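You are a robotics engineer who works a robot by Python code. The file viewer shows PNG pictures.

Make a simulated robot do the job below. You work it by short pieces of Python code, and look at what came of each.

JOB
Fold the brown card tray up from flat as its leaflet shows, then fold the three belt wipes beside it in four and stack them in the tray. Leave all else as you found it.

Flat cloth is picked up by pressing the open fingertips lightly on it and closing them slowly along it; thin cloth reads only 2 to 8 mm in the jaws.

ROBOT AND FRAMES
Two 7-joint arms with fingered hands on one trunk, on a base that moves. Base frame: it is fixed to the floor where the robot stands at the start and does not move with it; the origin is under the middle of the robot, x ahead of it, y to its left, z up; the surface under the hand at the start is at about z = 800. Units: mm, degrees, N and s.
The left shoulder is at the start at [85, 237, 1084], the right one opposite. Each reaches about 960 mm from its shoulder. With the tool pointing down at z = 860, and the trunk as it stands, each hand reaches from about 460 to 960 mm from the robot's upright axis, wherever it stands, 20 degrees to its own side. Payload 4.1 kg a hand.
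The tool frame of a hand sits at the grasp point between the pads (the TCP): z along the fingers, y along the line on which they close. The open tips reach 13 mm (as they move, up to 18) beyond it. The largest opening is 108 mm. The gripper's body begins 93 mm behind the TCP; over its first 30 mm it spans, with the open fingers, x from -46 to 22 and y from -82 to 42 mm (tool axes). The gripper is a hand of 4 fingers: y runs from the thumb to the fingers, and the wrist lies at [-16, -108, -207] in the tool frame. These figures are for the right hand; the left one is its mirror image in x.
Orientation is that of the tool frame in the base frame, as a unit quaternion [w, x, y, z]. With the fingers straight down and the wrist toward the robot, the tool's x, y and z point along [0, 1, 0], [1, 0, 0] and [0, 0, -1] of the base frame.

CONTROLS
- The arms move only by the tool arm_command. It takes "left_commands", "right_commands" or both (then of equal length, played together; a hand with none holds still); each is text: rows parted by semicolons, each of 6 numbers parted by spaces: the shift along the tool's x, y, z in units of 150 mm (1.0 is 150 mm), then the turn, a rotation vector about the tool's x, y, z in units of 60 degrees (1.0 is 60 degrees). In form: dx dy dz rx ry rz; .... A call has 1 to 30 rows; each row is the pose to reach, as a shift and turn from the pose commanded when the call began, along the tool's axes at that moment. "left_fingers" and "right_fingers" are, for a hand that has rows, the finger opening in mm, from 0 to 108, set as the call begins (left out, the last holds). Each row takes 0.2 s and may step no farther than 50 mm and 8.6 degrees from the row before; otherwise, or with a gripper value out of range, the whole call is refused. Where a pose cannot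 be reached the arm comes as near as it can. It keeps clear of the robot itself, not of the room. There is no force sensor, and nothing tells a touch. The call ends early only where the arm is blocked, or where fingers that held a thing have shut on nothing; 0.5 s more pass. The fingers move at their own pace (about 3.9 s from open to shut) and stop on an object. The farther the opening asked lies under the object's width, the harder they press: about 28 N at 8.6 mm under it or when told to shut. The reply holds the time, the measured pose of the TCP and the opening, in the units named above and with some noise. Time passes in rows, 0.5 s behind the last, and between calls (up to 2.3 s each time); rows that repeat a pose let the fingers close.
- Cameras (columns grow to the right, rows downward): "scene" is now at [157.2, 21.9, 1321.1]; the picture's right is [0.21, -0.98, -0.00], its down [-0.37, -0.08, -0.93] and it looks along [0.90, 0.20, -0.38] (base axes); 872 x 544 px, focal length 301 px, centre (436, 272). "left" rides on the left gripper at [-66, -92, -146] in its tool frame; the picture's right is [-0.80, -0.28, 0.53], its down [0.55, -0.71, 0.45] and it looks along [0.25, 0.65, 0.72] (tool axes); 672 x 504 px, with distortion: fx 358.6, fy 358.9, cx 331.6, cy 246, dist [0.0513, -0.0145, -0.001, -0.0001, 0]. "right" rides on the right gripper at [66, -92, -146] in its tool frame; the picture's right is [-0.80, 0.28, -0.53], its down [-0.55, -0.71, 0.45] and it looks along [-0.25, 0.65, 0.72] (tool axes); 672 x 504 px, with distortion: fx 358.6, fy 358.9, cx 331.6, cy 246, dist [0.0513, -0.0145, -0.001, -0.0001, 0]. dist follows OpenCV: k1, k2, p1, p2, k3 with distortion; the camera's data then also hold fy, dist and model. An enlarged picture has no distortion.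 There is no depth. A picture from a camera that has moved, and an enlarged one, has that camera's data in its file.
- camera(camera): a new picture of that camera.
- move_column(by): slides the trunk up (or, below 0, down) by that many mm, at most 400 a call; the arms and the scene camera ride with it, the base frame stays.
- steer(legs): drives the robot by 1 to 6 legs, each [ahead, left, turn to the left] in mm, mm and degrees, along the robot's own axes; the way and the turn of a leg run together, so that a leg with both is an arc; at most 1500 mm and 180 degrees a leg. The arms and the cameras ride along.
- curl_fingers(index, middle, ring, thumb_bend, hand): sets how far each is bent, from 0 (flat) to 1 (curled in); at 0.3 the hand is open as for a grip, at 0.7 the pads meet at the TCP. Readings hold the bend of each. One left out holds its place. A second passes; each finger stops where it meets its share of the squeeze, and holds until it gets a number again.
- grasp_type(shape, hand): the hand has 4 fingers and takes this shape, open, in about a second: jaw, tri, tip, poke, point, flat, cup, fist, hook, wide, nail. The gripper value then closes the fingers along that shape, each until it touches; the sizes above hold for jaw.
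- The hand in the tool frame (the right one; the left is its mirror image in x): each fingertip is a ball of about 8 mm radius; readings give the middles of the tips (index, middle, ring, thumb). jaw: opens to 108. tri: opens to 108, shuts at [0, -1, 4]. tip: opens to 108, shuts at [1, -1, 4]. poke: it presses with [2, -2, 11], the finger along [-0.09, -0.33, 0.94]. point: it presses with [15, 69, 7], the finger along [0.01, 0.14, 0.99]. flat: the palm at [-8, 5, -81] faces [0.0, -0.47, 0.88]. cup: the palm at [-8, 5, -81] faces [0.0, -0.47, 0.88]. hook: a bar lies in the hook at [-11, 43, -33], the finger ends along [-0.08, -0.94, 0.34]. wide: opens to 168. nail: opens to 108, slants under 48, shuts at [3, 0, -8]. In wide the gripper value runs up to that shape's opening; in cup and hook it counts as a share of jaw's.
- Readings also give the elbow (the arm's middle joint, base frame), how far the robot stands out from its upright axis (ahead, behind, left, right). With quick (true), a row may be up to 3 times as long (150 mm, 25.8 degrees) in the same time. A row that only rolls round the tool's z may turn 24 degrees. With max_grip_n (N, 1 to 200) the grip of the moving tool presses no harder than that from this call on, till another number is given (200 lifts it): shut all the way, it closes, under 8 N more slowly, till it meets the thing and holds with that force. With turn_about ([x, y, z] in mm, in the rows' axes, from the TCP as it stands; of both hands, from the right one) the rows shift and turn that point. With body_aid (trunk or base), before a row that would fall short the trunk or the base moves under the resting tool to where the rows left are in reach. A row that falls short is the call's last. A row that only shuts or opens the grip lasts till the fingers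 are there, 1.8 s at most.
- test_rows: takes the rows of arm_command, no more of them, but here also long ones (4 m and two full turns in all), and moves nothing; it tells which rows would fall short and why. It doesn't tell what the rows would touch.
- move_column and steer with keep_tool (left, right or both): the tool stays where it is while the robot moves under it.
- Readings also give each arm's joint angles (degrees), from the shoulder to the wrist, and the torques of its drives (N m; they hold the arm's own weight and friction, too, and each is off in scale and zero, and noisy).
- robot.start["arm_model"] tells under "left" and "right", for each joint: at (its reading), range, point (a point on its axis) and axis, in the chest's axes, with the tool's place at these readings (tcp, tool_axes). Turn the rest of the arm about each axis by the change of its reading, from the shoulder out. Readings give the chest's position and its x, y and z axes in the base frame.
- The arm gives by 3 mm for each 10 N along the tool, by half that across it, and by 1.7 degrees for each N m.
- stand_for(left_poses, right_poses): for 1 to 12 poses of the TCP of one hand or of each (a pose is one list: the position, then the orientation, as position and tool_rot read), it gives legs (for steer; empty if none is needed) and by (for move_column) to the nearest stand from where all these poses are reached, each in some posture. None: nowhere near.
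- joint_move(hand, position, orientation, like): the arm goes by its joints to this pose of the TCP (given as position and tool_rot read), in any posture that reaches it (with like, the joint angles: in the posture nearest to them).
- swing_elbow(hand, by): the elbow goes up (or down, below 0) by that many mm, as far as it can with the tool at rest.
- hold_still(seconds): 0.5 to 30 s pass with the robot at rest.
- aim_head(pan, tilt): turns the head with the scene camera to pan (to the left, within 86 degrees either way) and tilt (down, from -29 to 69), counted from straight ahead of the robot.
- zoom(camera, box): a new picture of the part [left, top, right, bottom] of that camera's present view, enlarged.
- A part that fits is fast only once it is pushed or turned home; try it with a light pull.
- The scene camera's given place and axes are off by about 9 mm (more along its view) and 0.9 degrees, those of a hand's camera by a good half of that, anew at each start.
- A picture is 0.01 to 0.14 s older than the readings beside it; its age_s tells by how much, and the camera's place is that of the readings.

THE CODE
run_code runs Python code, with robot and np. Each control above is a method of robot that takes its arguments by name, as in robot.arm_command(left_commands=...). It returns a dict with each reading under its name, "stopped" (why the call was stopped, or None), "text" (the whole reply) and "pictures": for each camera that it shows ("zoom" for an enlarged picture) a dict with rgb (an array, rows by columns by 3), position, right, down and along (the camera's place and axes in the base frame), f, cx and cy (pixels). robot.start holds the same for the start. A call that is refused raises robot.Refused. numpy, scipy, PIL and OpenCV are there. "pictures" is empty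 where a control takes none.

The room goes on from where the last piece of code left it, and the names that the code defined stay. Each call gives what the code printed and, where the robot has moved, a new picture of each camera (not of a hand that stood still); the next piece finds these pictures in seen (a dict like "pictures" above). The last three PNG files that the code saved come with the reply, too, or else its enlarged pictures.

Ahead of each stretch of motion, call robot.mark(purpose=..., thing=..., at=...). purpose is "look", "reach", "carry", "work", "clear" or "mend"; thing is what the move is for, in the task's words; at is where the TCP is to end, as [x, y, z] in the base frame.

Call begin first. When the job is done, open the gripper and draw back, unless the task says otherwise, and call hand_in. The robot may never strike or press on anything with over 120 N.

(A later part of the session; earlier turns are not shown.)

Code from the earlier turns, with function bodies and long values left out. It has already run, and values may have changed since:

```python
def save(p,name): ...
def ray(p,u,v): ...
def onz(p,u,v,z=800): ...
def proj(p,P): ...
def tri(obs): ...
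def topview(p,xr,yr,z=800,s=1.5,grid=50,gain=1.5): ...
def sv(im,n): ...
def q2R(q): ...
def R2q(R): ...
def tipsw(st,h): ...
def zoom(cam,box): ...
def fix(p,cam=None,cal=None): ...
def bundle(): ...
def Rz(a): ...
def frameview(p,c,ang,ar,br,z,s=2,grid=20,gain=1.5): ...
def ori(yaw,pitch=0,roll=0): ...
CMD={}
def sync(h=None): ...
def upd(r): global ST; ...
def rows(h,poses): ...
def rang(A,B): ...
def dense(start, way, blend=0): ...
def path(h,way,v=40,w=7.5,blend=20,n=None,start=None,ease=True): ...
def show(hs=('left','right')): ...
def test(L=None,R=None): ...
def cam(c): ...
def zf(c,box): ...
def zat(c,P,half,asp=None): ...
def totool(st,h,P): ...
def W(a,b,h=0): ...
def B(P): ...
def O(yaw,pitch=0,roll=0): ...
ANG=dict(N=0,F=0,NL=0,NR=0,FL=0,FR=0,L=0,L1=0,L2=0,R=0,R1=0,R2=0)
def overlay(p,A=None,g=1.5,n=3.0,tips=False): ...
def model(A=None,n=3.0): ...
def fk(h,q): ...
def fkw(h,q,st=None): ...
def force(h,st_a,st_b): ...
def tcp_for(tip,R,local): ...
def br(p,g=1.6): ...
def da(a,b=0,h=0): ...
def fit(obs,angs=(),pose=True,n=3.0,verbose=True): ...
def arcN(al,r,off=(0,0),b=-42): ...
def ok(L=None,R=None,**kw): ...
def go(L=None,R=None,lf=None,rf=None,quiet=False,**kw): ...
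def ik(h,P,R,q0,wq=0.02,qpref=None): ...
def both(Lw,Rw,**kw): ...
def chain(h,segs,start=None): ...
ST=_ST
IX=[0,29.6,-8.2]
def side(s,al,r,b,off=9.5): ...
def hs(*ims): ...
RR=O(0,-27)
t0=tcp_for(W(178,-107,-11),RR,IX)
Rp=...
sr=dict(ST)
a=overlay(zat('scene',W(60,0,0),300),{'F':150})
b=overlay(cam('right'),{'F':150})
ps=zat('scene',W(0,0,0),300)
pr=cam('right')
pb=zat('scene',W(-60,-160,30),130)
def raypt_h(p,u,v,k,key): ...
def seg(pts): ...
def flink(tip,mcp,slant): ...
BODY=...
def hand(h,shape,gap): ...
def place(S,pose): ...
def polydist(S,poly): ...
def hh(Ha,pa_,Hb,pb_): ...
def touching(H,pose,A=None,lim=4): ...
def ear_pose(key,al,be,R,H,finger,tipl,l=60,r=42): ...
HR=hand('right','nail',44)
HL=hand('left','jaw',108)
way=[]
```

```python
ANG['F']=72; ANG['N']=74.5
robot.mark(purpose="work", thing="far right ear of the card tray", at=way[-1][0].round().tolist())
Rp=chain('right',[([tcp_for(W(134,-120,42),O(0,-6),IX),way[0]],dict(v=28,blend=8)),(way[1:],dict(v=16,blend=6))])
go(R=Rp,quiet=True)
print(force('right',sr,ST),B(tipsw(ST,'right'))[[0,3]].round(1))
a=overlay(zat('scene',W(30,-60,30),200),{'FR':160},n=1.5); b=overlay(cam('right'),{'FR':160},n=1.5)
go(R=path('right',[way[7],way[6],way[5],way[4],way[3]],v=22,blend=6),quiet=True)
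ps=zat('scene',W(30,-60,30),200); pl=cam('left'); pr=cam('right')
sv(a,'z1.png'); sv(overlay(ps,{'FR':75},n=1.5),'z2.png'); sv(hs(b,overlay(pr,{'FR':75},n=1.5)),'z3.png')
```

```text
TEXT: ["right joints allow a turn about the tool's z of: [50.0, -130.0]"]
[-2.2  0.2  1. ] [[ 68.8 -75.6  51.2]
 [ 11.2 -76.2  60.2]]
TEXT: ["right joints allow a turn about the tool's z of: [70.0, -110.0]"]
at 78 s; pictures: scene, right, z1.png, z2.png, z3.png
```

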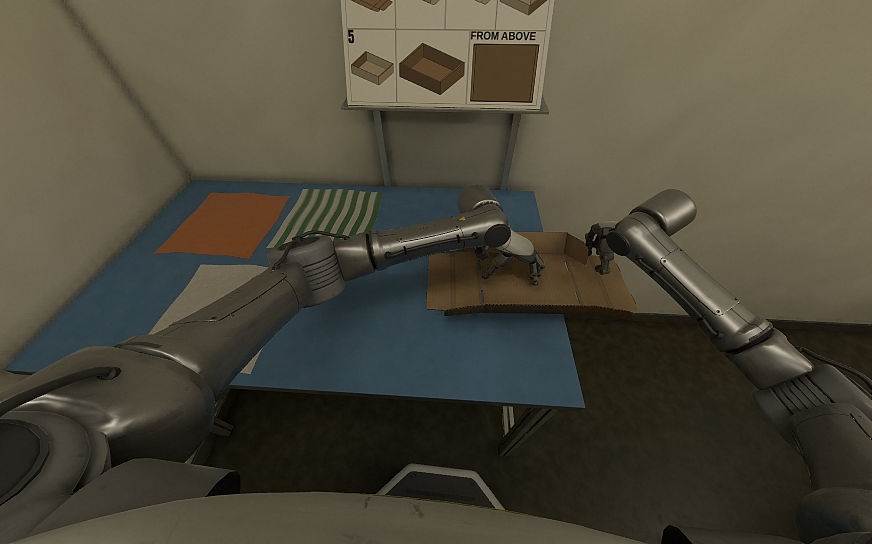

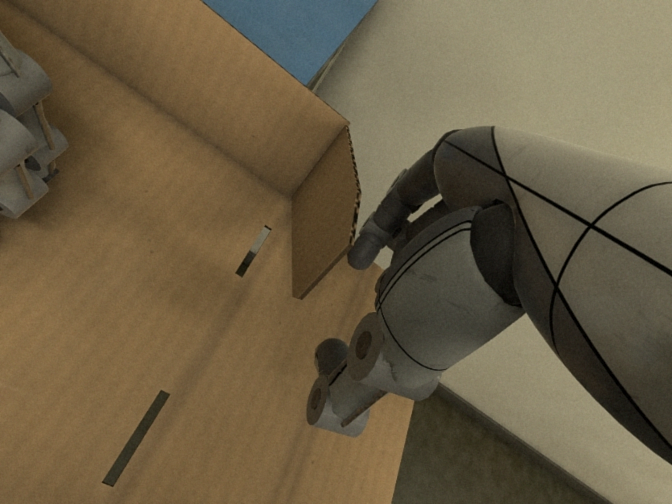

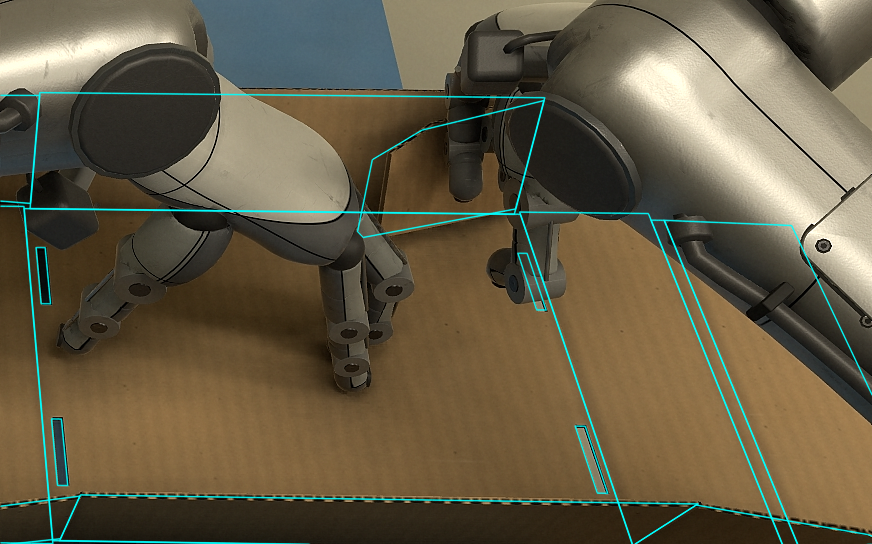

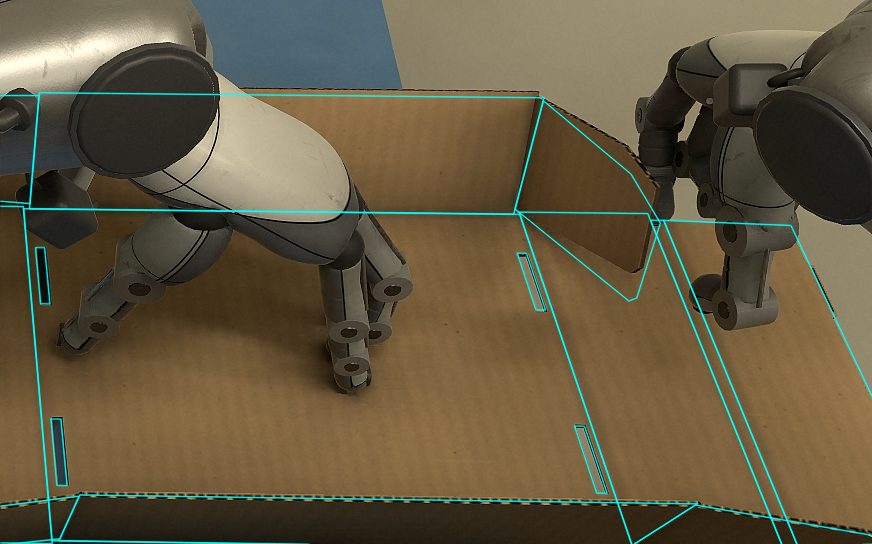

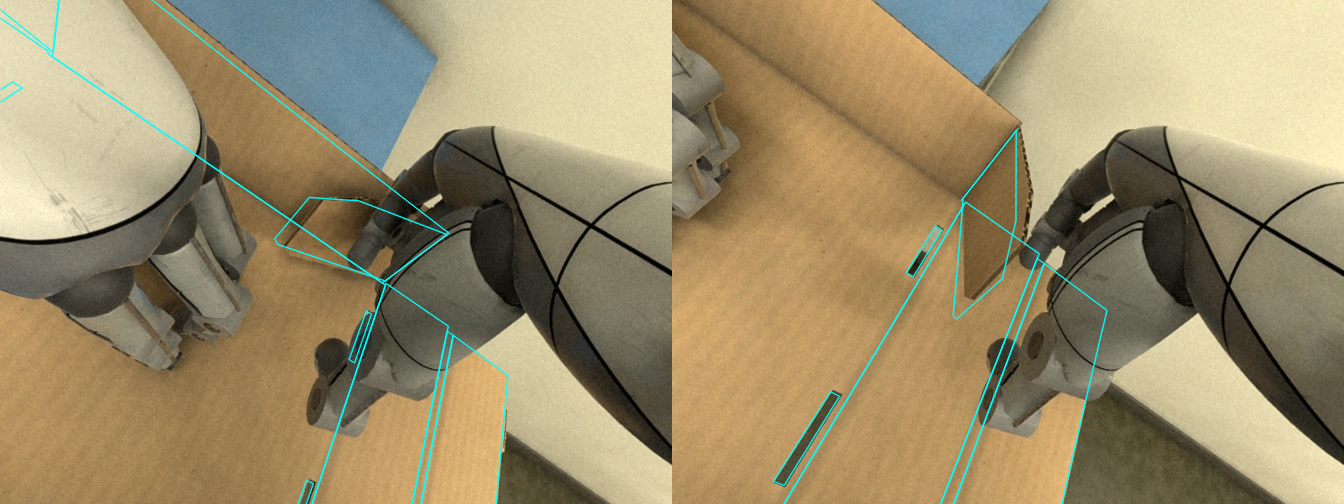

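```python
ANG['FR']=72
fit([(ps,'F',2,541,94),(pr,'F',2,349,124),(ps,'FR',5,634,273),(pr,'FR',5,296,296),(ps,'FR',3,656,190),(ps,'slotR1','c',531,282),(ps,'slotR-1','c',591,459),(ps,'slotL-1','c',60,452),(pr,'slotR-1','c',136,438),(pr,'slotR1','c',253,251)],['F','FR'],n=1.5)
sv(overlay(ps,n=1.5),'z2.png'); sv(overlay(pr,n=1.5),'z3.png')
print(B(model(n=1.5)['FR']).round())
```

```text
BL [ 712.4 -281.1] 12.55 {'F': np.float64(62.5), 'FR': np.float64(76.3)} res mm [-1.5 -1.5 -0.2 -0.  -0.4  0.4 -1.3  1.8  1.1 -1.6  0.7  0.   0.2  0.5
 -0.3 -0.2  0.2 -0.3  0.2  0.2]
[[  98. -120.    4.]
 [ 125. -120.   56.]
 [  65. -136.   82.]
 [  38. -142.   83.]
 [  20. -142.   49.]
 [  22. -141.   44.]]
at 78 s; pictures: z2.png, z3.png
```

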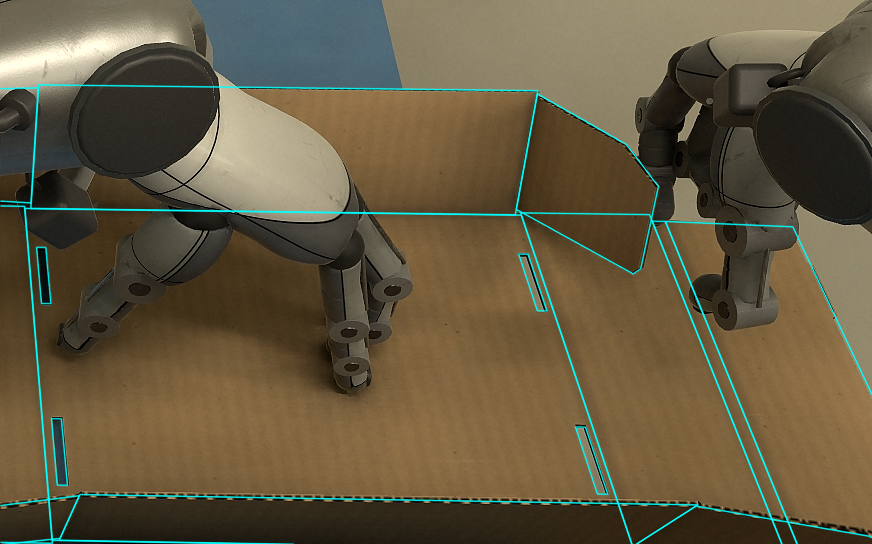

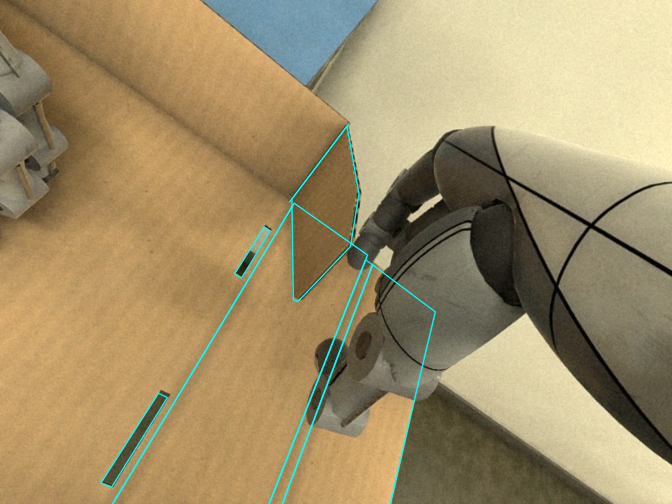

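```python
HR=hand('right','nail',46); IX=[0,30.6,-8.2]; TH=[-0.8,-30.8,-8.6]
R=O(0,0); way=[]
for be in (-25,0,25,50,75,100):
    al=np.interp(be,[0,50,100],[75,84,78])
    ps_=ear_pose('NR',al,be,R,HR,'index',IX,l=np.interp(be,[0,50,100],[58,52,45]),r=np.interp(be,[0,90],[42,34])); way.append(ps_)
    print(be,B(ps_[0]+R@IX).round(),B(ps_[0]+R@TH).round(),round(hh(HR,ps_,HL,CMD['left'])),touching(HR,ps_,{'N':al,'NR':be}))
# pinch phase: thumb on the wall's outside
pin=[]
for f in np.linspace(0,1,7)[1:]:
    g=46+(14-46)*f; th0=B(way[-1][0]+R@TH)
    th=th0+(np.array([-108,-82,42])-th0)*f
    pin.append(tcp_for(W(*th),R,[-0.8,-g/2-7.8,-8.6])); print(g,th.round(),B(pin[-1][0]+R@[0,g/2+7.6,-8.2]).round(),round(hh(hand('right','nail',g),pin[-1],HL,CMD['left'])))
Rp=chain('right',[([(CMD['right'][0]+da(-10,-6,40),CMD['right'][1]),(way[0][0]+da(0,0,48),R),way[0]],dict(v=32,blend=14)),(way[1:],dict(v=16,blend=6))])
print(len(Rp),ok(R=Rp+pin)); print([touching(HR,p_) for p_ in Rp[:12]])
```

```text
-25 [-159. -159.   28.] [-221. -160.   29.] 179 {'index-NR': 0}
0 [-141. -178.   33.] [-203. -179.   33.] 184 {'index-NR': 0}
25 [-110. -183.   40.] [-171. -184.   40.] 174 {'index-NR': 0}
50 [ -77. -173.   41.] [-139. -174.   42.] 154 {'index-NR': 0}
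75 [ -61. -150.   43.] [-122. -151.   43.] 130 {'index-NR': 0}
100 [ -59. -121.   44.] [-120. -122.   45.] 102 {'index-NR': 0}
40.666666666666664 [-118. -115.   44.] [ -62. -114.   44.] 96
35.333333333333336 [-116. -109.   44.] [ -66. -108.   43.] 90
30.0 [-114. -102.   43.] [ -69. -101.   43.] 84
24.666666666666668 [-112.  -95.   43.] [-72. -94.  42.] 78
19.333333333333336 [-110.  -89.   42.] [-75. -88.  42.] 72
14.0 [-108.  -82.   42.] [-79. -81.  42.] 67
22 (True, ['every row is in reach'])
[{}, {}, {}, {}, {}, {}, {}, {}, {}, {}, {}, {}]
at 78 s; pictures: scene
```

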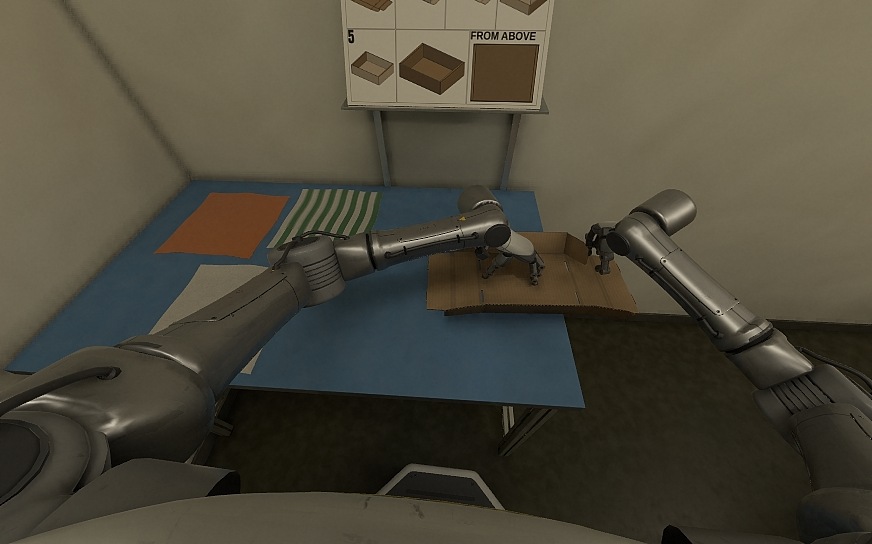

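```python
robot.mark(purpose="work", thing="near right ear of the card tray", at=pin[-1][0].round().tolist())
go(R=Rp,rf=46,quiet=True)
a=br(zat('scene',W(-60,-100,30),130))
go(R=pin,rf=14,max_grip_n=8)
print(B(tipsw(ST,'right'))[[0,3]].round(1))
sv(a,'z1.png'); sv(overlay(zat('scene',W(-60,-100,30),130),{'N':88,'NR':155},n=1.5),'z2.png'); sv(hs(overlay(cam('left'),{'N':88,'NR':155},n=1.5),overlay(cam('right'),{'N':88,'NR':155},n=1.5)),'z3.png')
```

```text
TEXT: ["right joints allow a turn about the tool's z of: [90.0, -240.0]"]
TEXT: ["right joints allow a turn about the tool's z of: [50.0, -240.0]"]
right pos [ 639.  -381.4  833.4] err [-0.1 -0.8  0. ] aerr 0.2 gap 24.4 q [12.7, 44.9, -30.9, 128.0, 20.1, -80.9, 46.3] elb [310.0, -655.0, 940.0]
   tips [[1.5, 17.6, -8.8], [-10.1, -2.8, -60.3], [-27.5, -7.5, -68.3], [-0.2, -19.2, -10.4]] tq [11.54, 9.05, 7.94, 4.73, -1.99, 0.6, 0.29]
[[ -75.8  -80.4   42.2]
 [-112.6  -82.1   43.8]]
at 85 s; pictures: scene, right, z1.png, z2.png, z3.png
```

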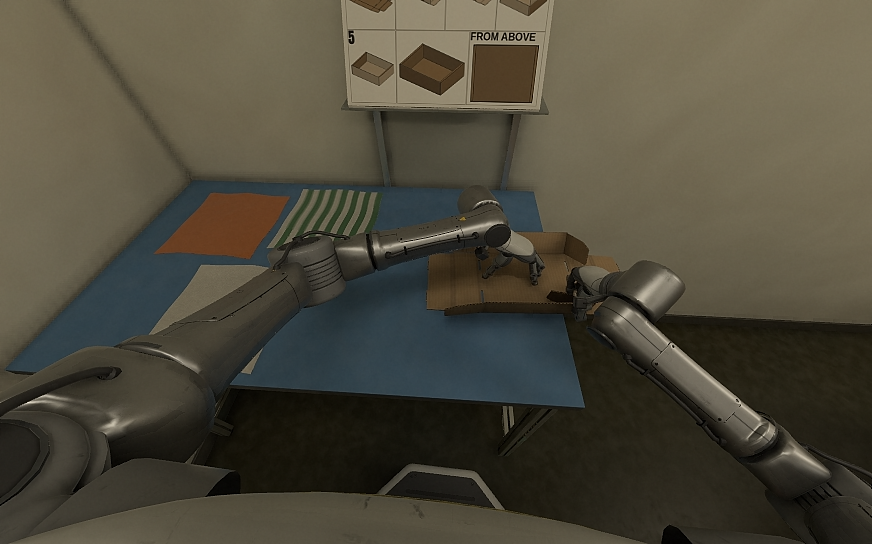

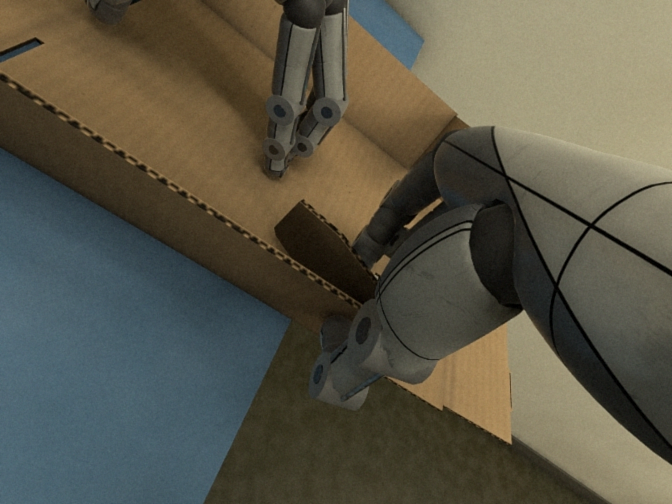

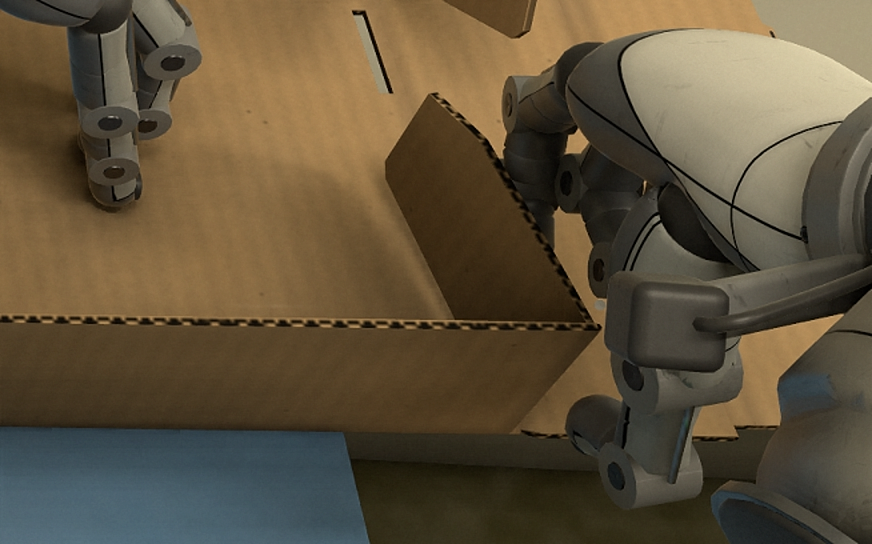

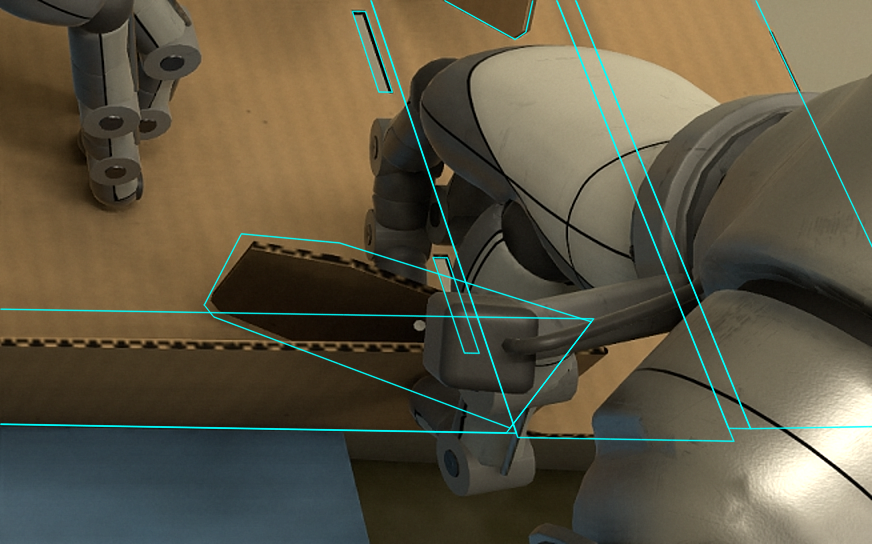

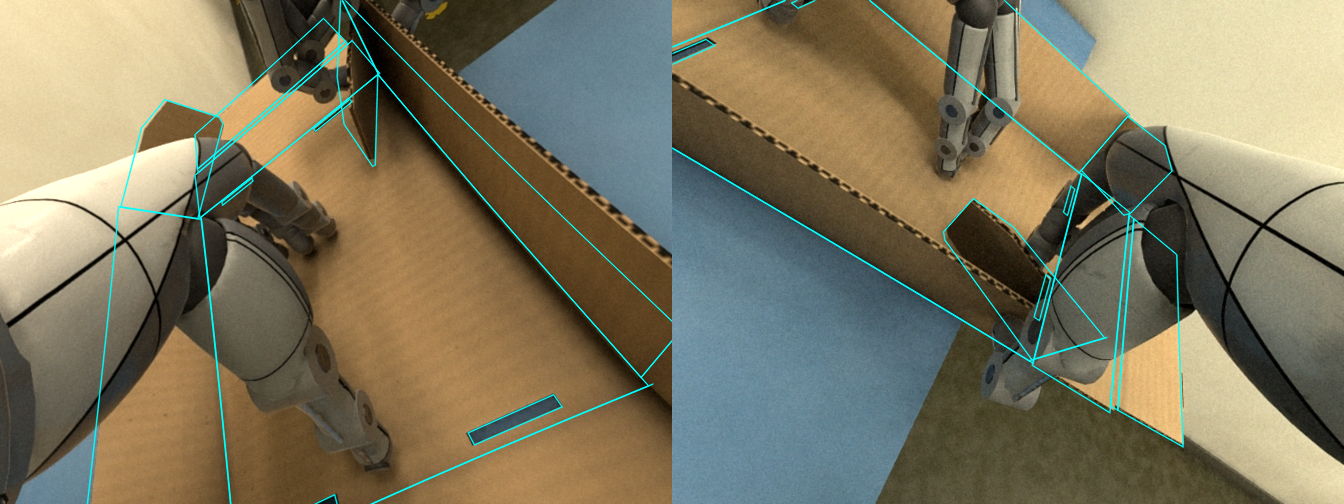

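```python
go(R=path('right',[(CMD['right'][0]+da(6),R)],v=4),quiet=True)
a=overlay(zat('scene',W(-60,-100,30),130),{'N':88,'NR':152},n=1.5)
upd(robot.hold_still(seconds=5))
robot.mark(purpose="clear", thing="near right ear of the card tray", at=way[3][0].round().tolist())
go(R=path('right',[pin[2],way[5],way[4],way[3]],v=12,blend=6),rf=46,max_grip_n=200,quiet=True)
ps=zat('scene',W(0,-60,30),200); pl=cam('left'); pr=cam('right')
ANG['NR']=76
sv(a,'z1.png'); sv(overlay(ps,n=1.5),'z2.png'); sv(hs(overlay(pl,n=1.5),overlay(pr,n=1.5)),'z3.png')
```

```text
TEXT: ["right joints allow a turn about the tool's z of: [50.0, -240.0]"]
TEXT: ["right joints allow a turn about the tool's z of: [110.0, -230.0]"]
at 93 s; pictures: scene, right, z1.png, z2.png, z3.png
```

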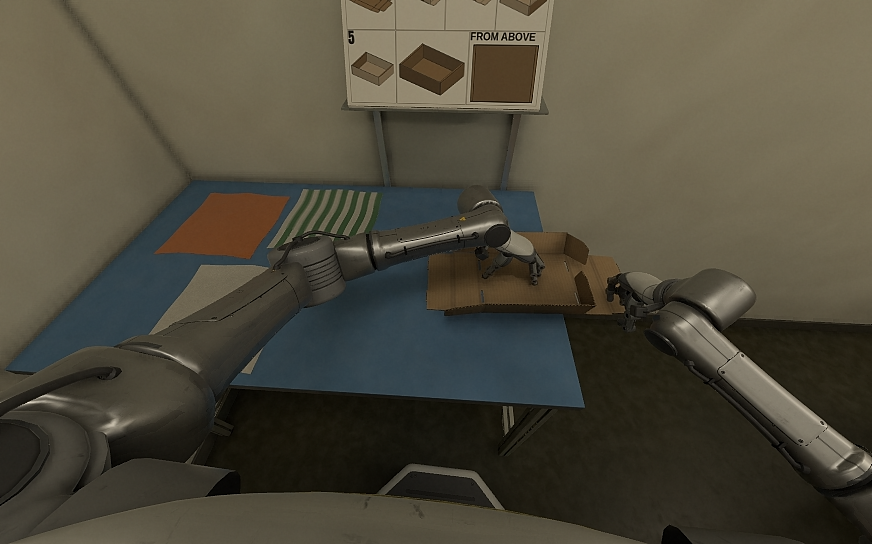

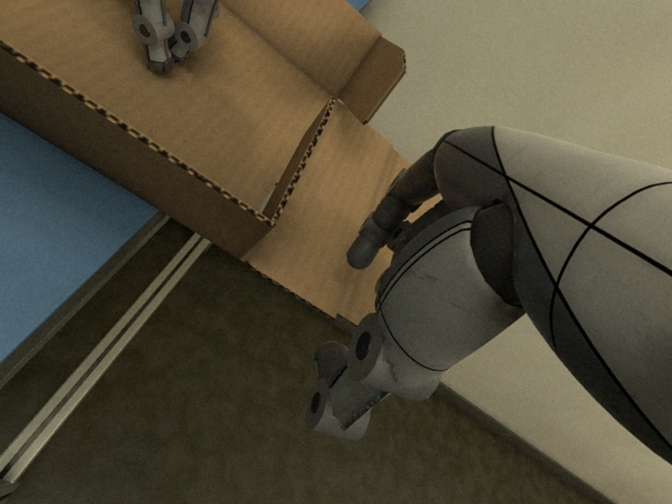

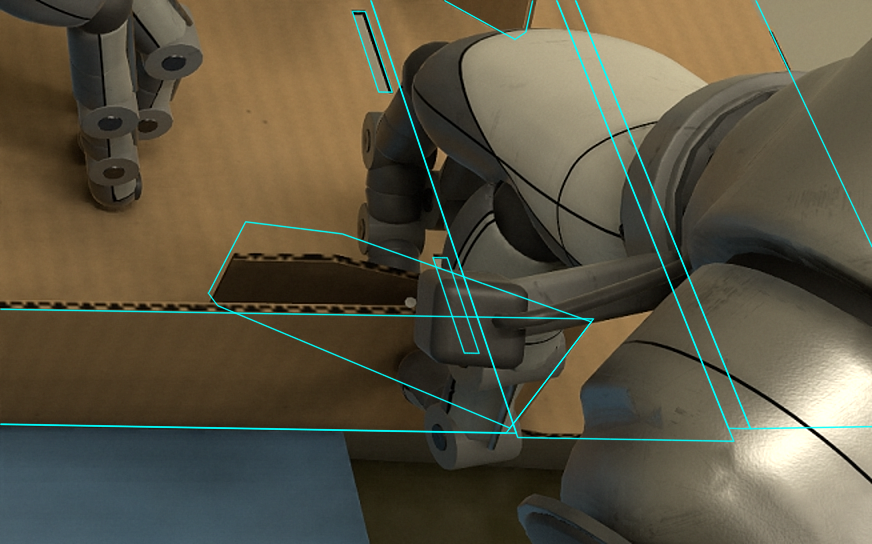

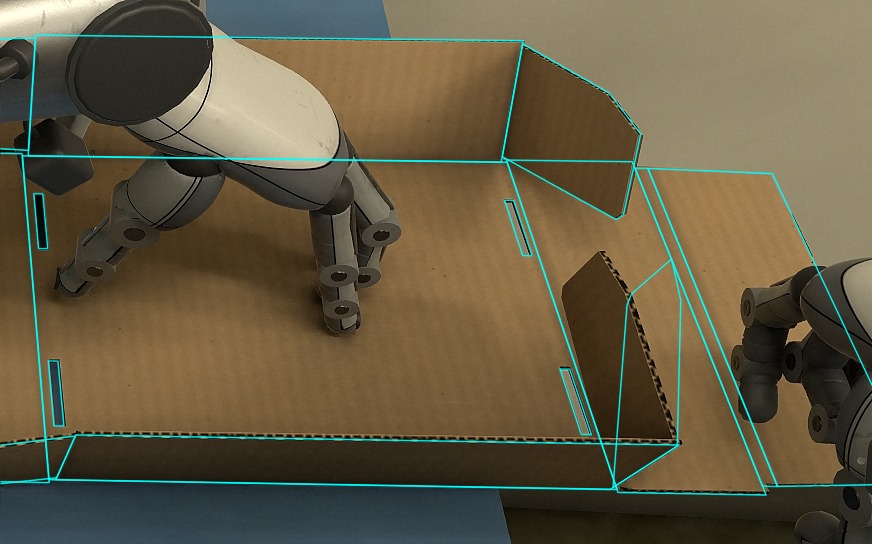

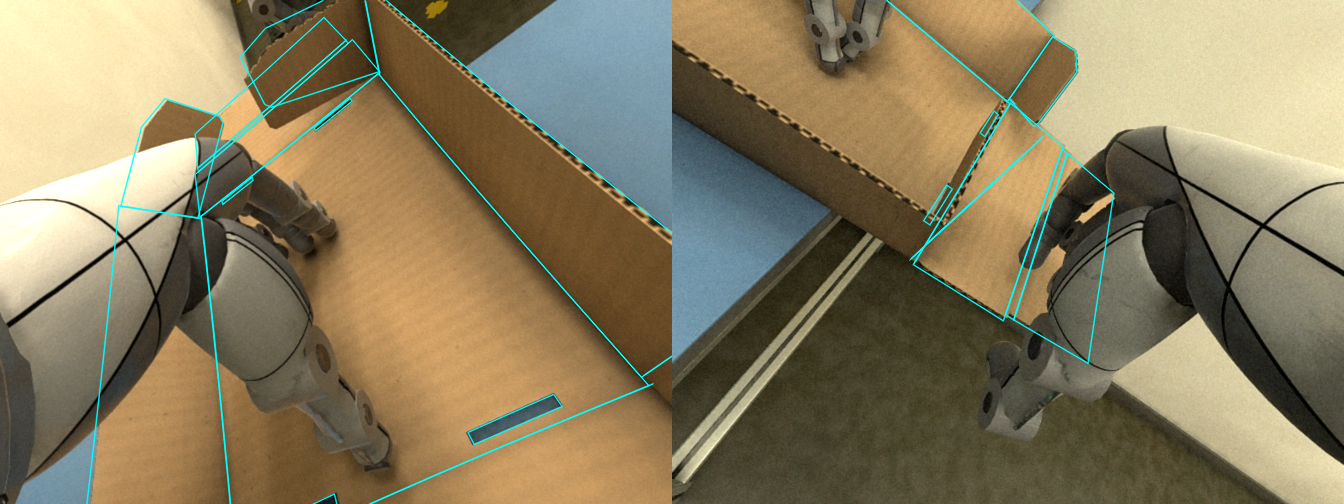

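```python
ANG['NR']=95
fit([(ps,'NR',3,603,252),(pr,'NR',3,332,100),(ps,'N',2,680,441),(pr,'N',2,272,222),(ps,'slotR1','c',518,228),(ps,'slotR-1','c',575,401),(ps,'slotL-1','c',57,393),(ps,'slotL1','c',41,221),(ps,'F',2,525,43)],['N','NR','F'],n=1.5)
_hand=hand
def hand(h,shape,gap):
    if shape=='nail' and gap>100:
        H=_hand('right','nail',46); J=_hand('right','jaw',108); H['thumb']=J['thumb']; H['index']=flink((0.6,61,3),(9,30,-82),-22)
        return {k:v*[-1,1,1,1] for k,v in H.items()} if h=='left' else H
    return _hand(h,shape,gap)
def mir(v): return [-v[0],v[1],v[2]]
def farhold(h,shape,b,yaw,pitch,al=89,press=0):
    H=hand(h,shape,108); R=O(yaw,pitch); tl=[-7.4,-61.5,1.7] if h=='right' else [7.4,-61.5,1.7]
    poly=model({'F':al},1.5)['F']; S=np.vstack([H[k] for k in (['index'] if shape=='nail' else ['index','middle','ring'])])
    for a in np.arange(40,-60,-0.5):
        pose=tcp_for(W(a,b,12.5),R,tl)
        if polydist(place(S,pose),poly).min()<=0: break
    return (pose[0]+[0,0,-press],R),a
HRo=hand('right','nail',108); HL=hand('left','nail',46)
rh,a_=farhold('right','nail',-50,10,14); print(a_,B(rh[0]+rh[1]@[0.6,61,3]).round(),touching(HRo,rh,{'F':89}))
IXL=mir(IX); THL=mir(TH)
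wayF=[]
for be in (-30,0,25,50,75,100,125,142,156):
    R=O(-15,-8); ps_=ear_pose('FL',88,be,R,HL,'index',IXL,l=np.interp(be,[0,160],[60,54]),r=42); wayF.append(ps_)
    print(be,B(ps_[0]+R@IXL).round(),round(hh(HL,ps_,HRo,rh)),touching(HL,ps_,{'F':88,'FL':be}))
RN=O(-15,0); wayN=[]
for be in (-25,0,25,50,75,100):
    al=np.interp(be,[0,50,100],[75,84,78])
    ps_=ear_pose('NL',al,be,RN,HL,'index',IXL,l=np.interp(be,[0,50,100],[58,52,43]),r=np.interp(be,[0,90],[42,34])); wayN.append(ps_)
    print(be,B(ps_[0]+RN@IXL).round(),B(ps_[0]+RN@THL).round(),round(hh(HL,ps_,HRo,rh)),touching(HL,ps_,{'N':al,'NL':be,'F':88,'FL':88}))
pinN=[]
for f in np.linspace(0,1,7)[1:]:
    g=46+(22-46)*f; th0=B(wayN[-1][0]+RN@THL); th=th0+(np.array([-110,92,42])-th0)*f
    pinN.append(tcp_for(W(*th),RN,[0.8,-g/2-7.8,-8.6])); print(g,th.round(),B(pinN[-1][0]+RN@[0,g/2+7.6,-8.2]).round(),round(hh(hand('left','nail',g),pinN[-1],HRo,rh)))
```

```text
BL [ 712.6 -281.1] 12.66 {'N': np.float64(75.6), 'NR': np.float64(94.0), 'F': np.float64(65.8)} res mm [-0.8  0.   0.3  0.8 -0.5  0.1  0.2  2.  -0.1 -0.5  0.2 -0.1 -0.3  0.
 -0.2 -0.   0.2 -0.2]
8.5 [124. -21.  41.] {'index-F': 0, 'middle-F': 3, 'ring-F': 2, 'thumb-base': 0}
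-30 [136. 167.  42.] 106 {'index-FL': 0}
0 [107. 180.  43.] 103 {'index-FL': 0}
25 [ 81. 177.  44.] 92 {'index-FL': 0}
50 [ 60. 164.  45.] 76 {'index-FL': 0}
75 [ 46. 146.  45.] 59 {'index-FL': 0}
100 [ 39. 131.  46.] 46 {'index-FL': 0}
125 [ 37. 111.  46.] 31 {'index-FL': 0}
142 [41. 95. 45.] 19 {'index-FL': 0}
156 [48. 83. 45.] 12 {'index-FL': 0}
-25 [-157.  160.   29.] [-216.  177.   29.] 133 {'index-NL': 0}
0 [-141.  178.   33.] [-200.  195.   34.] 140 {'index-NL': 0}
25 [-111.  184.   39.] [-170.  200.   40.] 135 {'index-NL': 0}
50 [-80. 176.  41.] [-139.  192.   41.] 123 {'index-NL': 0}
75 [-63. 155.  43.] [-122.  171.   43.] 103 {'index-NL': 0}
100 [-60. 126.  44.] [-119.  143.   44.] 76 {'index-NL': 0}
42.0 [-118.  134.   44.] [-62. 119.  44.] 69
38.0 [-116.  126.   44.] [-65. 111.  43.] 61
34.0 [-115.  117.   43.] [-67. 104.  43.] 54
30.0 [-113.  109.   43.] [-69.  96.  42.] 47
26.0 [-112.  100.   42.] [-72.  89.  42.] 41
22.0 [-110.   92.   42.] [-74.  82.  42.] 34
at 93 s; pictures: none, as the robot has not moved
```

```python
rh,a_=farhold('right','nail',-58,8,16,press=4.5)
RN=O(-6,0); wayN=[]
for be in (-25,0,25,50,75,100):
    al=np.interp(be,[0,50,100],[75,84,78])
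    wayN.append(ear_pose('NL',al,be,RN,HL,'index',IXL,l=np.interp(be,[0,50,100],[58,52,44]),r=np.interp(be,[0,90],[42,34])))
pinN=[]
for f in np.linspace(0,1,7)[1:]:
    g=46+(22-46)*f; th0=B(wayN[-1][0]+RN@THL); th=th0+(np.array([-110,88,42])-th0)*f
    pinN.append(tcp_for(W(*th),RN,[0.8,-g/2-7.8,-8.6]))
print(hh(hand('left','nail',22),pinN[-1],HRo,rh),hh(HL,wayF[-1],HRo,rh))
Lw=[(CMD['left'][0]+da(0,10,85),CMD['left'][1]),(wayF[0][0]+da(0,0,55),wayF[0][1])]
Rw=[(CMD['right'][0]+da(0,-5,62),CMD['right'][1]),(rh[0]+da(25,-40,75),rh[1]),(rh[0]+da(32,0,55),rh[1])]
Lp,Rp=both(Lw,Rw,v=32,blend=20)
HLj=hand('left','jaw',108)
print(len(Lp),[round(hh(HLj,a,HRo,b)) for a,b in zip(Lp,Rp)]); print([touching(HLj,a) for a in Lp]); print([touching(HRo,a) for a in Rp]); print(ok(Lp,Rp))
```

```text
37.24251015557748 21.214760309496185
14 [150, 154, 155, 153, 153, 154, 157, 160, 154, 143, 132, 118, 104, 99]
[{}, {}, {}, {}, {}, {}, {}, {}, {}, {}, {}, {}, {}, {}]
[{}, {}, {}, {}, {}, {}, {}, {}, {}, {}, {}, {}, {}, {}]
(True, ['every row is in reach'])
at 93 s; pictures: scene
```

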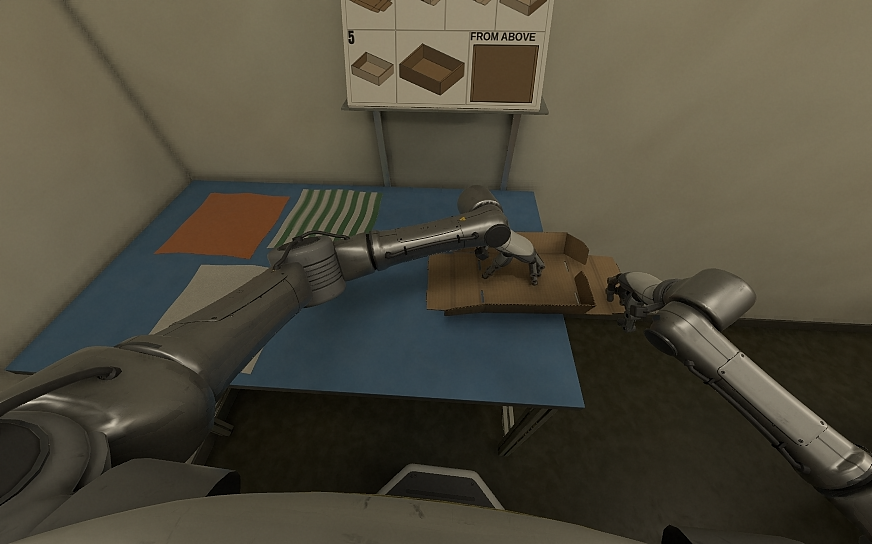

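```python
robot.mark(purpose="reach", thing="far left ear of the card tray", at=wayF[0][0].round().tolist())
go(Lp,Rp,rf=108,quiet=True)
upd(robot.grasp_type(shape="nail",hand="left"))
sr=dict(ST)
rh2=(rh[0]+da(27,0,0),rh[1])
Rp=path('right',[(rh2[0]+da(2,0,20),rh[1]),rh2],v=10,blend=5)
Lp=path('left',[(wayF[0][0]+da(8,0,6),wayF[0][1])],n=11)
go(Lp,Rp,lf=46)
print(force('right',sr,ST),B(tipsw(ST,'right')).round(1))
upd(robot.curl_fingers(index=0.46,hand='right')); show(['right']); print(B(tipsw(ST,'right')).round(1),ST['right_bend'])
ps=zat('scene',W(0,0,30),260); pl=cam('left'); pr=cam('right')
sv(overlay(ps,{'F':88},n=1.5),'z2.png'); sv(hs(overlay(pl,{'F':88},n=1.5),overlay(pr,{'F':88},n=1.5)),'z3.png')
```

```text
TEXT: ["left joints allow a turn about the tool's z of: [90.0, -90.0]", "right joints allow a turn about the tool's z of: [80.0, -210.0]"]
TEXT: ["left joints allow a turn about the tool's z of: [80.0, -80.0]", "right joints allow a turn about the tool's z of: [80.0, -210.0]"]
left pos [785.  -84.5 843.8] err [ 0.   0.4 -0.5] aerr 0.3 gap 46.5 q [57.3, 19.7, -57.1, 80.2, 35.2, -76.8, 53.3] elb [441.0, 150.0, 1031.0]
   tips [[0.0, 30.2, -7.0], [8.3, -3.4, -50.6], [26.9, -8.2, -60.1], [2.1, -32.6, -8.4]] tq [23.11, 4.2, 8.82, 5.81, -1.42, 0.42, 0.1]
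right pos [ 811.6 -302.   829.2] err [0.4 0.5 2.6] aerr 0.6 gap 104.2 q [27.3, 33.8, -33.7, 99.1, 15.5, -55.5, 35.6] elb [395.0, -569.0, 933.0]
   tips [[0.1, 60.0, 2.8], [-8.9, -3.8, -51.3], [-26.9, -6.7, -59.7], [-6.9, -61.3, 2.4]] tq [13.89, 6.28, 6.98, 3.86, -1.3, 0.26, 0.23]
[ 1.1 -1.7  4.3] [[150.1 -33.8  42.5]
 [ 76.1 -53.2  77.7]
 [ 73.6 -71.7  85. ]
 [ 35.1 -57.   10.6]]
right pos [ 811.7 -302.   829.2] err [0.5 0.5 2.6] aerr 0.6 gap 95.2 q [27.3, 33.8, -33.7, 99.0, 15.5, -55.4, 35.6] elb [395.0, -569.0, 933.0]
   tips [[9.6, 47.9, 4.7], [-8.9, -3.8, -51.3], [-26.9, -6.7, -59.7], [-6.9, -61.3, 2.4]] tq [14.64, 6.89, 6.48, 3.94, -1.08, 0.09, 0.23]
[[137.8 -26.   37.4]
 [ 76.2 -53.3  77.7]
 [ 73.7 -71.8  85. ]
 [ 35.2 -57.1  10.6]] [0.4, 0.93, 0.95, 0.31]
at 102 s; pictures: scene, right, left, z2.png, z3.png
```

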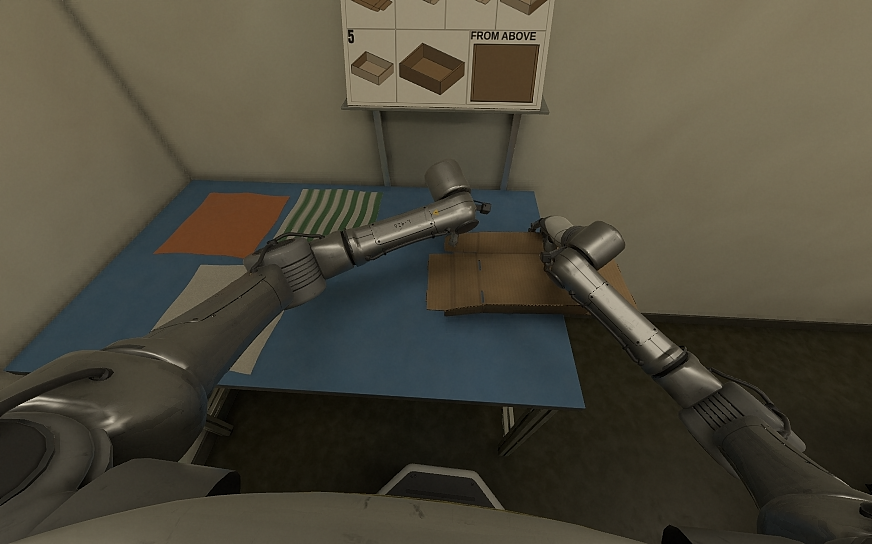

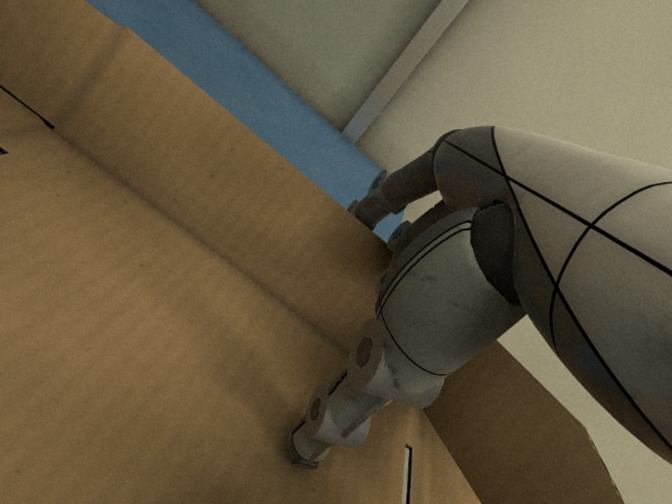

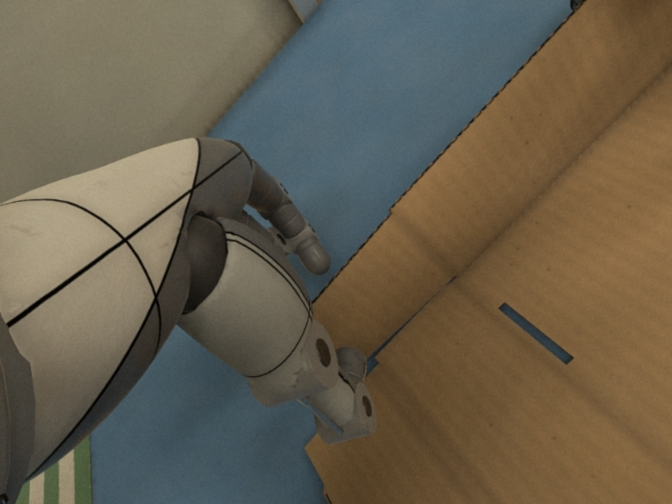

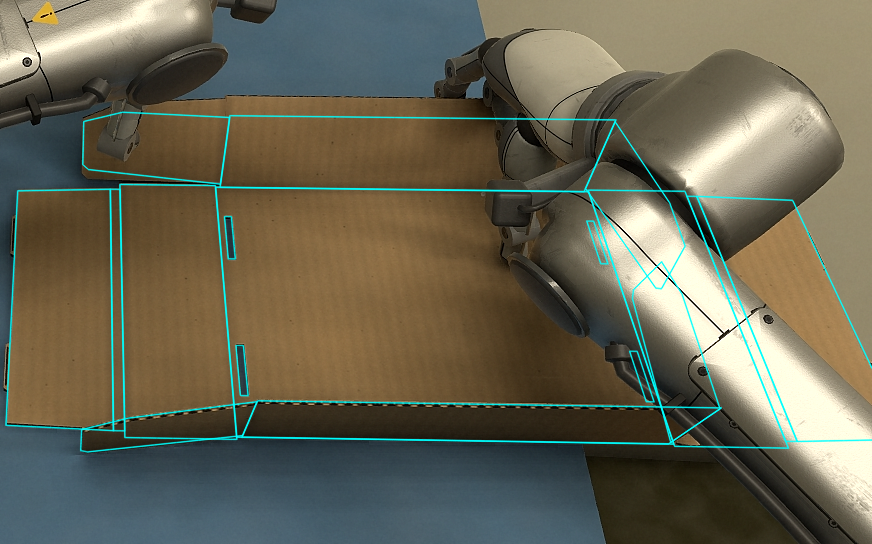

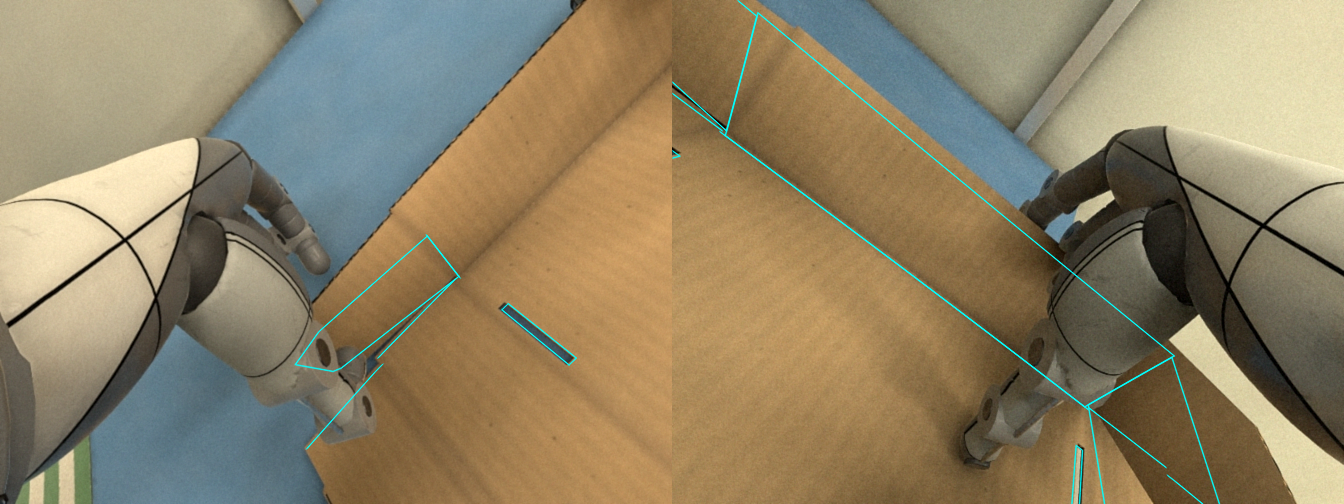

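```python
upd(robot.curl_fingers(index=0.62,hand='right')); print(B(tipsw(ST,'right')).round(1),ST['right_bend'],ST['right_fingertips'])
ps=zat('scene',W(0,0,30),260); pl=cam('left'); pr=cam('right')
sv(overlay(ps,{'F':88},n=1.5),'z2.png'); sv(hs(overlay(pl,{'F':88},n=1.5),overlay(pr,{'F':88},n=1.5)),'z3.png')
```

```text
[[115.4 -27.3  35.2]
 [ 75.1 -53.9  80.3]
 [ 73.5 -72.5  87.5]
 [ 36.2 -57.3  12.6]] [0.57, 0.94, 0.95, 0.31] [[12.4, 24.2, 3.8], [-8.7, -4.9, -51.6], [-26.9, -6.7, -59.7], [-6.9, -61.3, 2.4]]
at 103 s; pictures: scene, right, z2.png, z3.png
```

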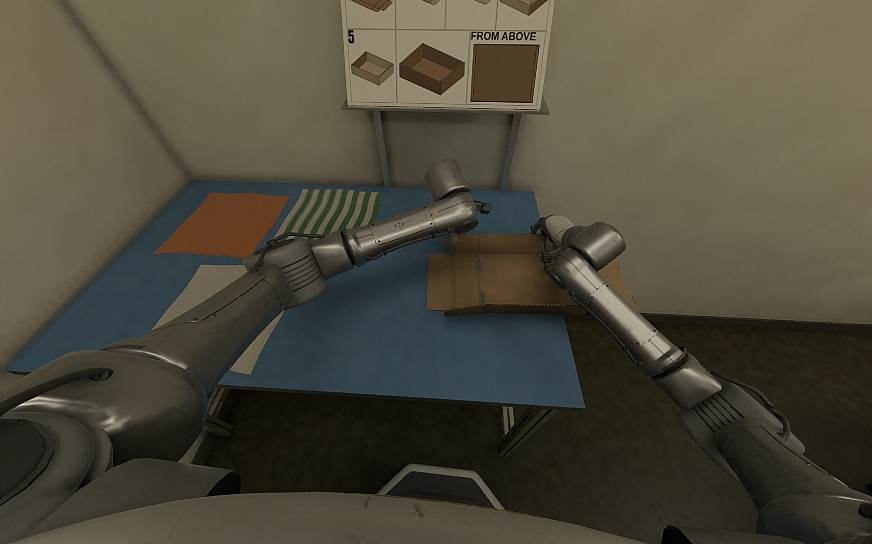

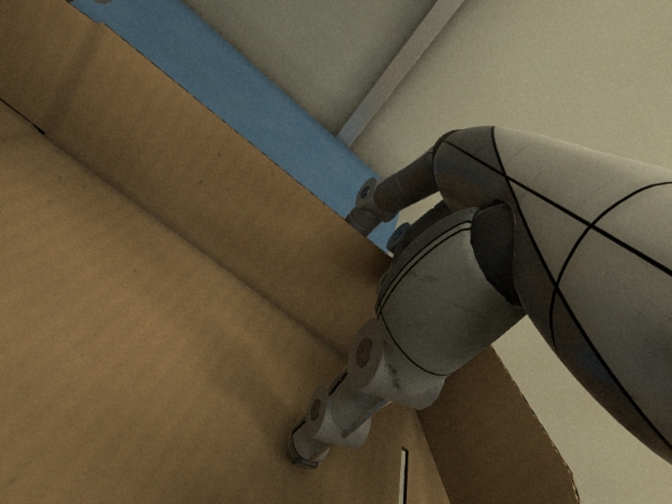

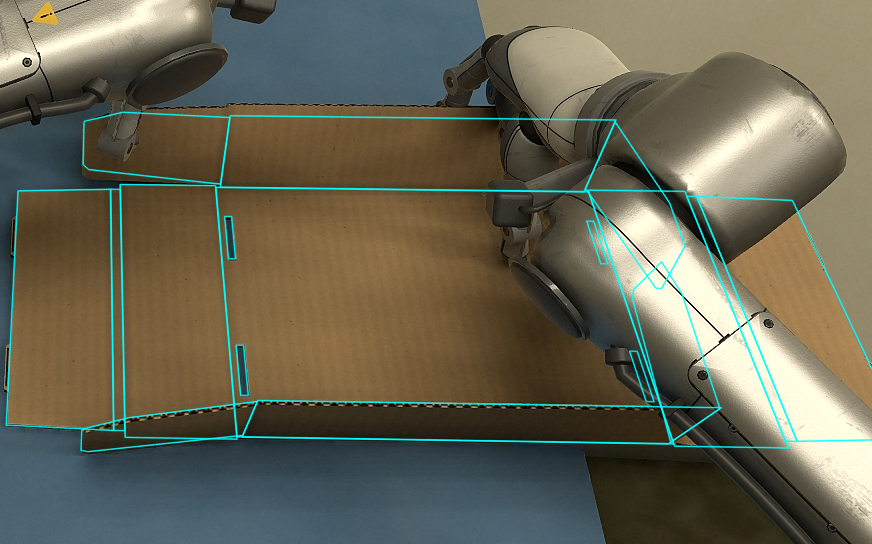

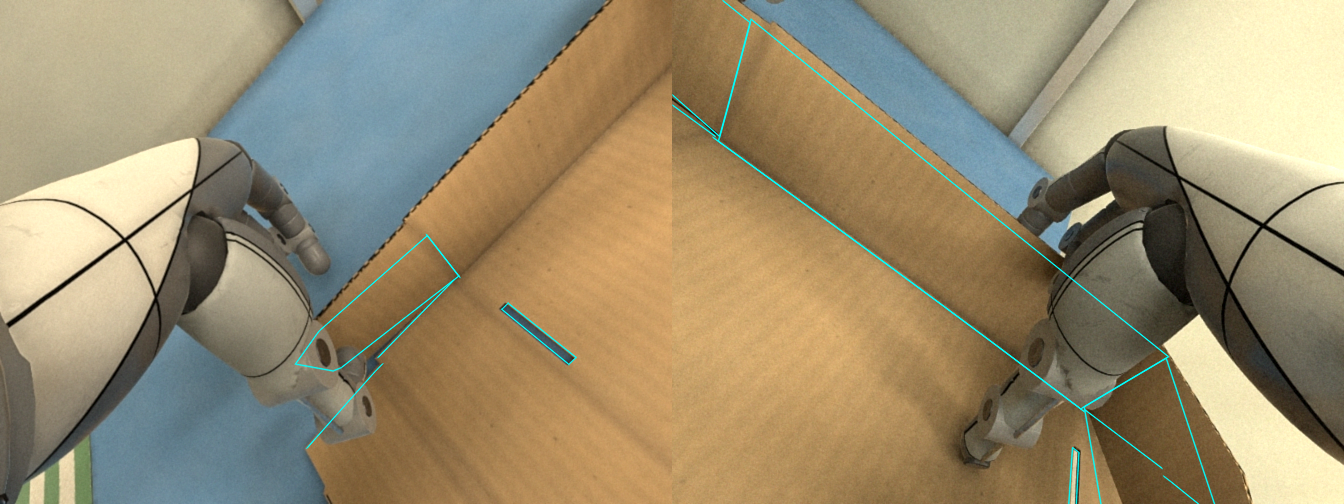

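```python
ANG['F']=76; IXL=[0,30.4,-7.4]; THL=[1.5,-31.8,-8.5]
HRn=dict(HRo); HRn['index']=flink((12,24,4),(9,30,-82),60)
RF=O(-15,-8); wayF=[]
for be in (-15,0,25,50,75,100,125,142,157):
    al=np.interp(be,[0,40,90],[76,82,76])
    ps_=ear_pose('FL',al,be,RF,HL,'index',IXL,l=np.interp(be,[0,160],[60,54]),r=np.interp(be,[0,90,160],[42,34,38])); wayF.append(ps_)
    print(be,B(ps_[0]+RF@IXL).round(),round(hh(HL,ps_,HRn,CMD['right'])),touching(HL,ps_,{'F':al,'FL':be}))
robot.mark(purpose="work", thing="far left ear of the card tray", at=wayF[-1][0].round().tolist())
go(L=path('left',wayF,v=16,blend=6),quiet=True)
a=overlay(zat('scene',W(30,60,30),200),{'FL':155},n=1.5); b=overlay(cam('right'),{'FL':155},n=1.5)
go(L=path('left',[wayF[7],wayF[6],wayF[5],wayF[4],wayF[3]],v=22,blend=6),quiet=True)
ps=zat('scene',W(30,60,30),200); pl=cam('left'); pr=cam('right')
sv(a,'z1.png'); sv(hs(overlay(pl,{'FL':88},n=1.5),overlay(pr,{'FL':88},n=1.5),b),'z3.png'); sv(overlay(ps,{'FL':88},n=1.5),'z2.png')
```

```text
-15 [130. 176.  37.] 104 {'index-FL': 0}
0 [115. 180.  40.] 104 {'index-FL': 0}
25 [ 87. 177.  44.] 96 {'index-FL': 0}
50 [ 65. 164.  45.] 84 {'index-FL': 0}
75 [ 54. 148.  47.] 71 {'index-FL': 0}
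100 [ 48. 131.  49.] 59 {'index-FL': 0}
125 [ 47. 109.  51.] 44 {'index-FL': 0}
142 [52. 94. 51.] 33 {'index-FL': 0}
157 [61. 81. 49.] 24 {'index-FL': 0}
TEXT: ["left joints allow a turn about the tool's z of: [110.0, -50.0]"]
TEXT: ["left joints allow a turn about the tool's z of: [130.0, -120.0]"]
at 108 s; pictures: scene, right, left, z1.png, z2.png
```

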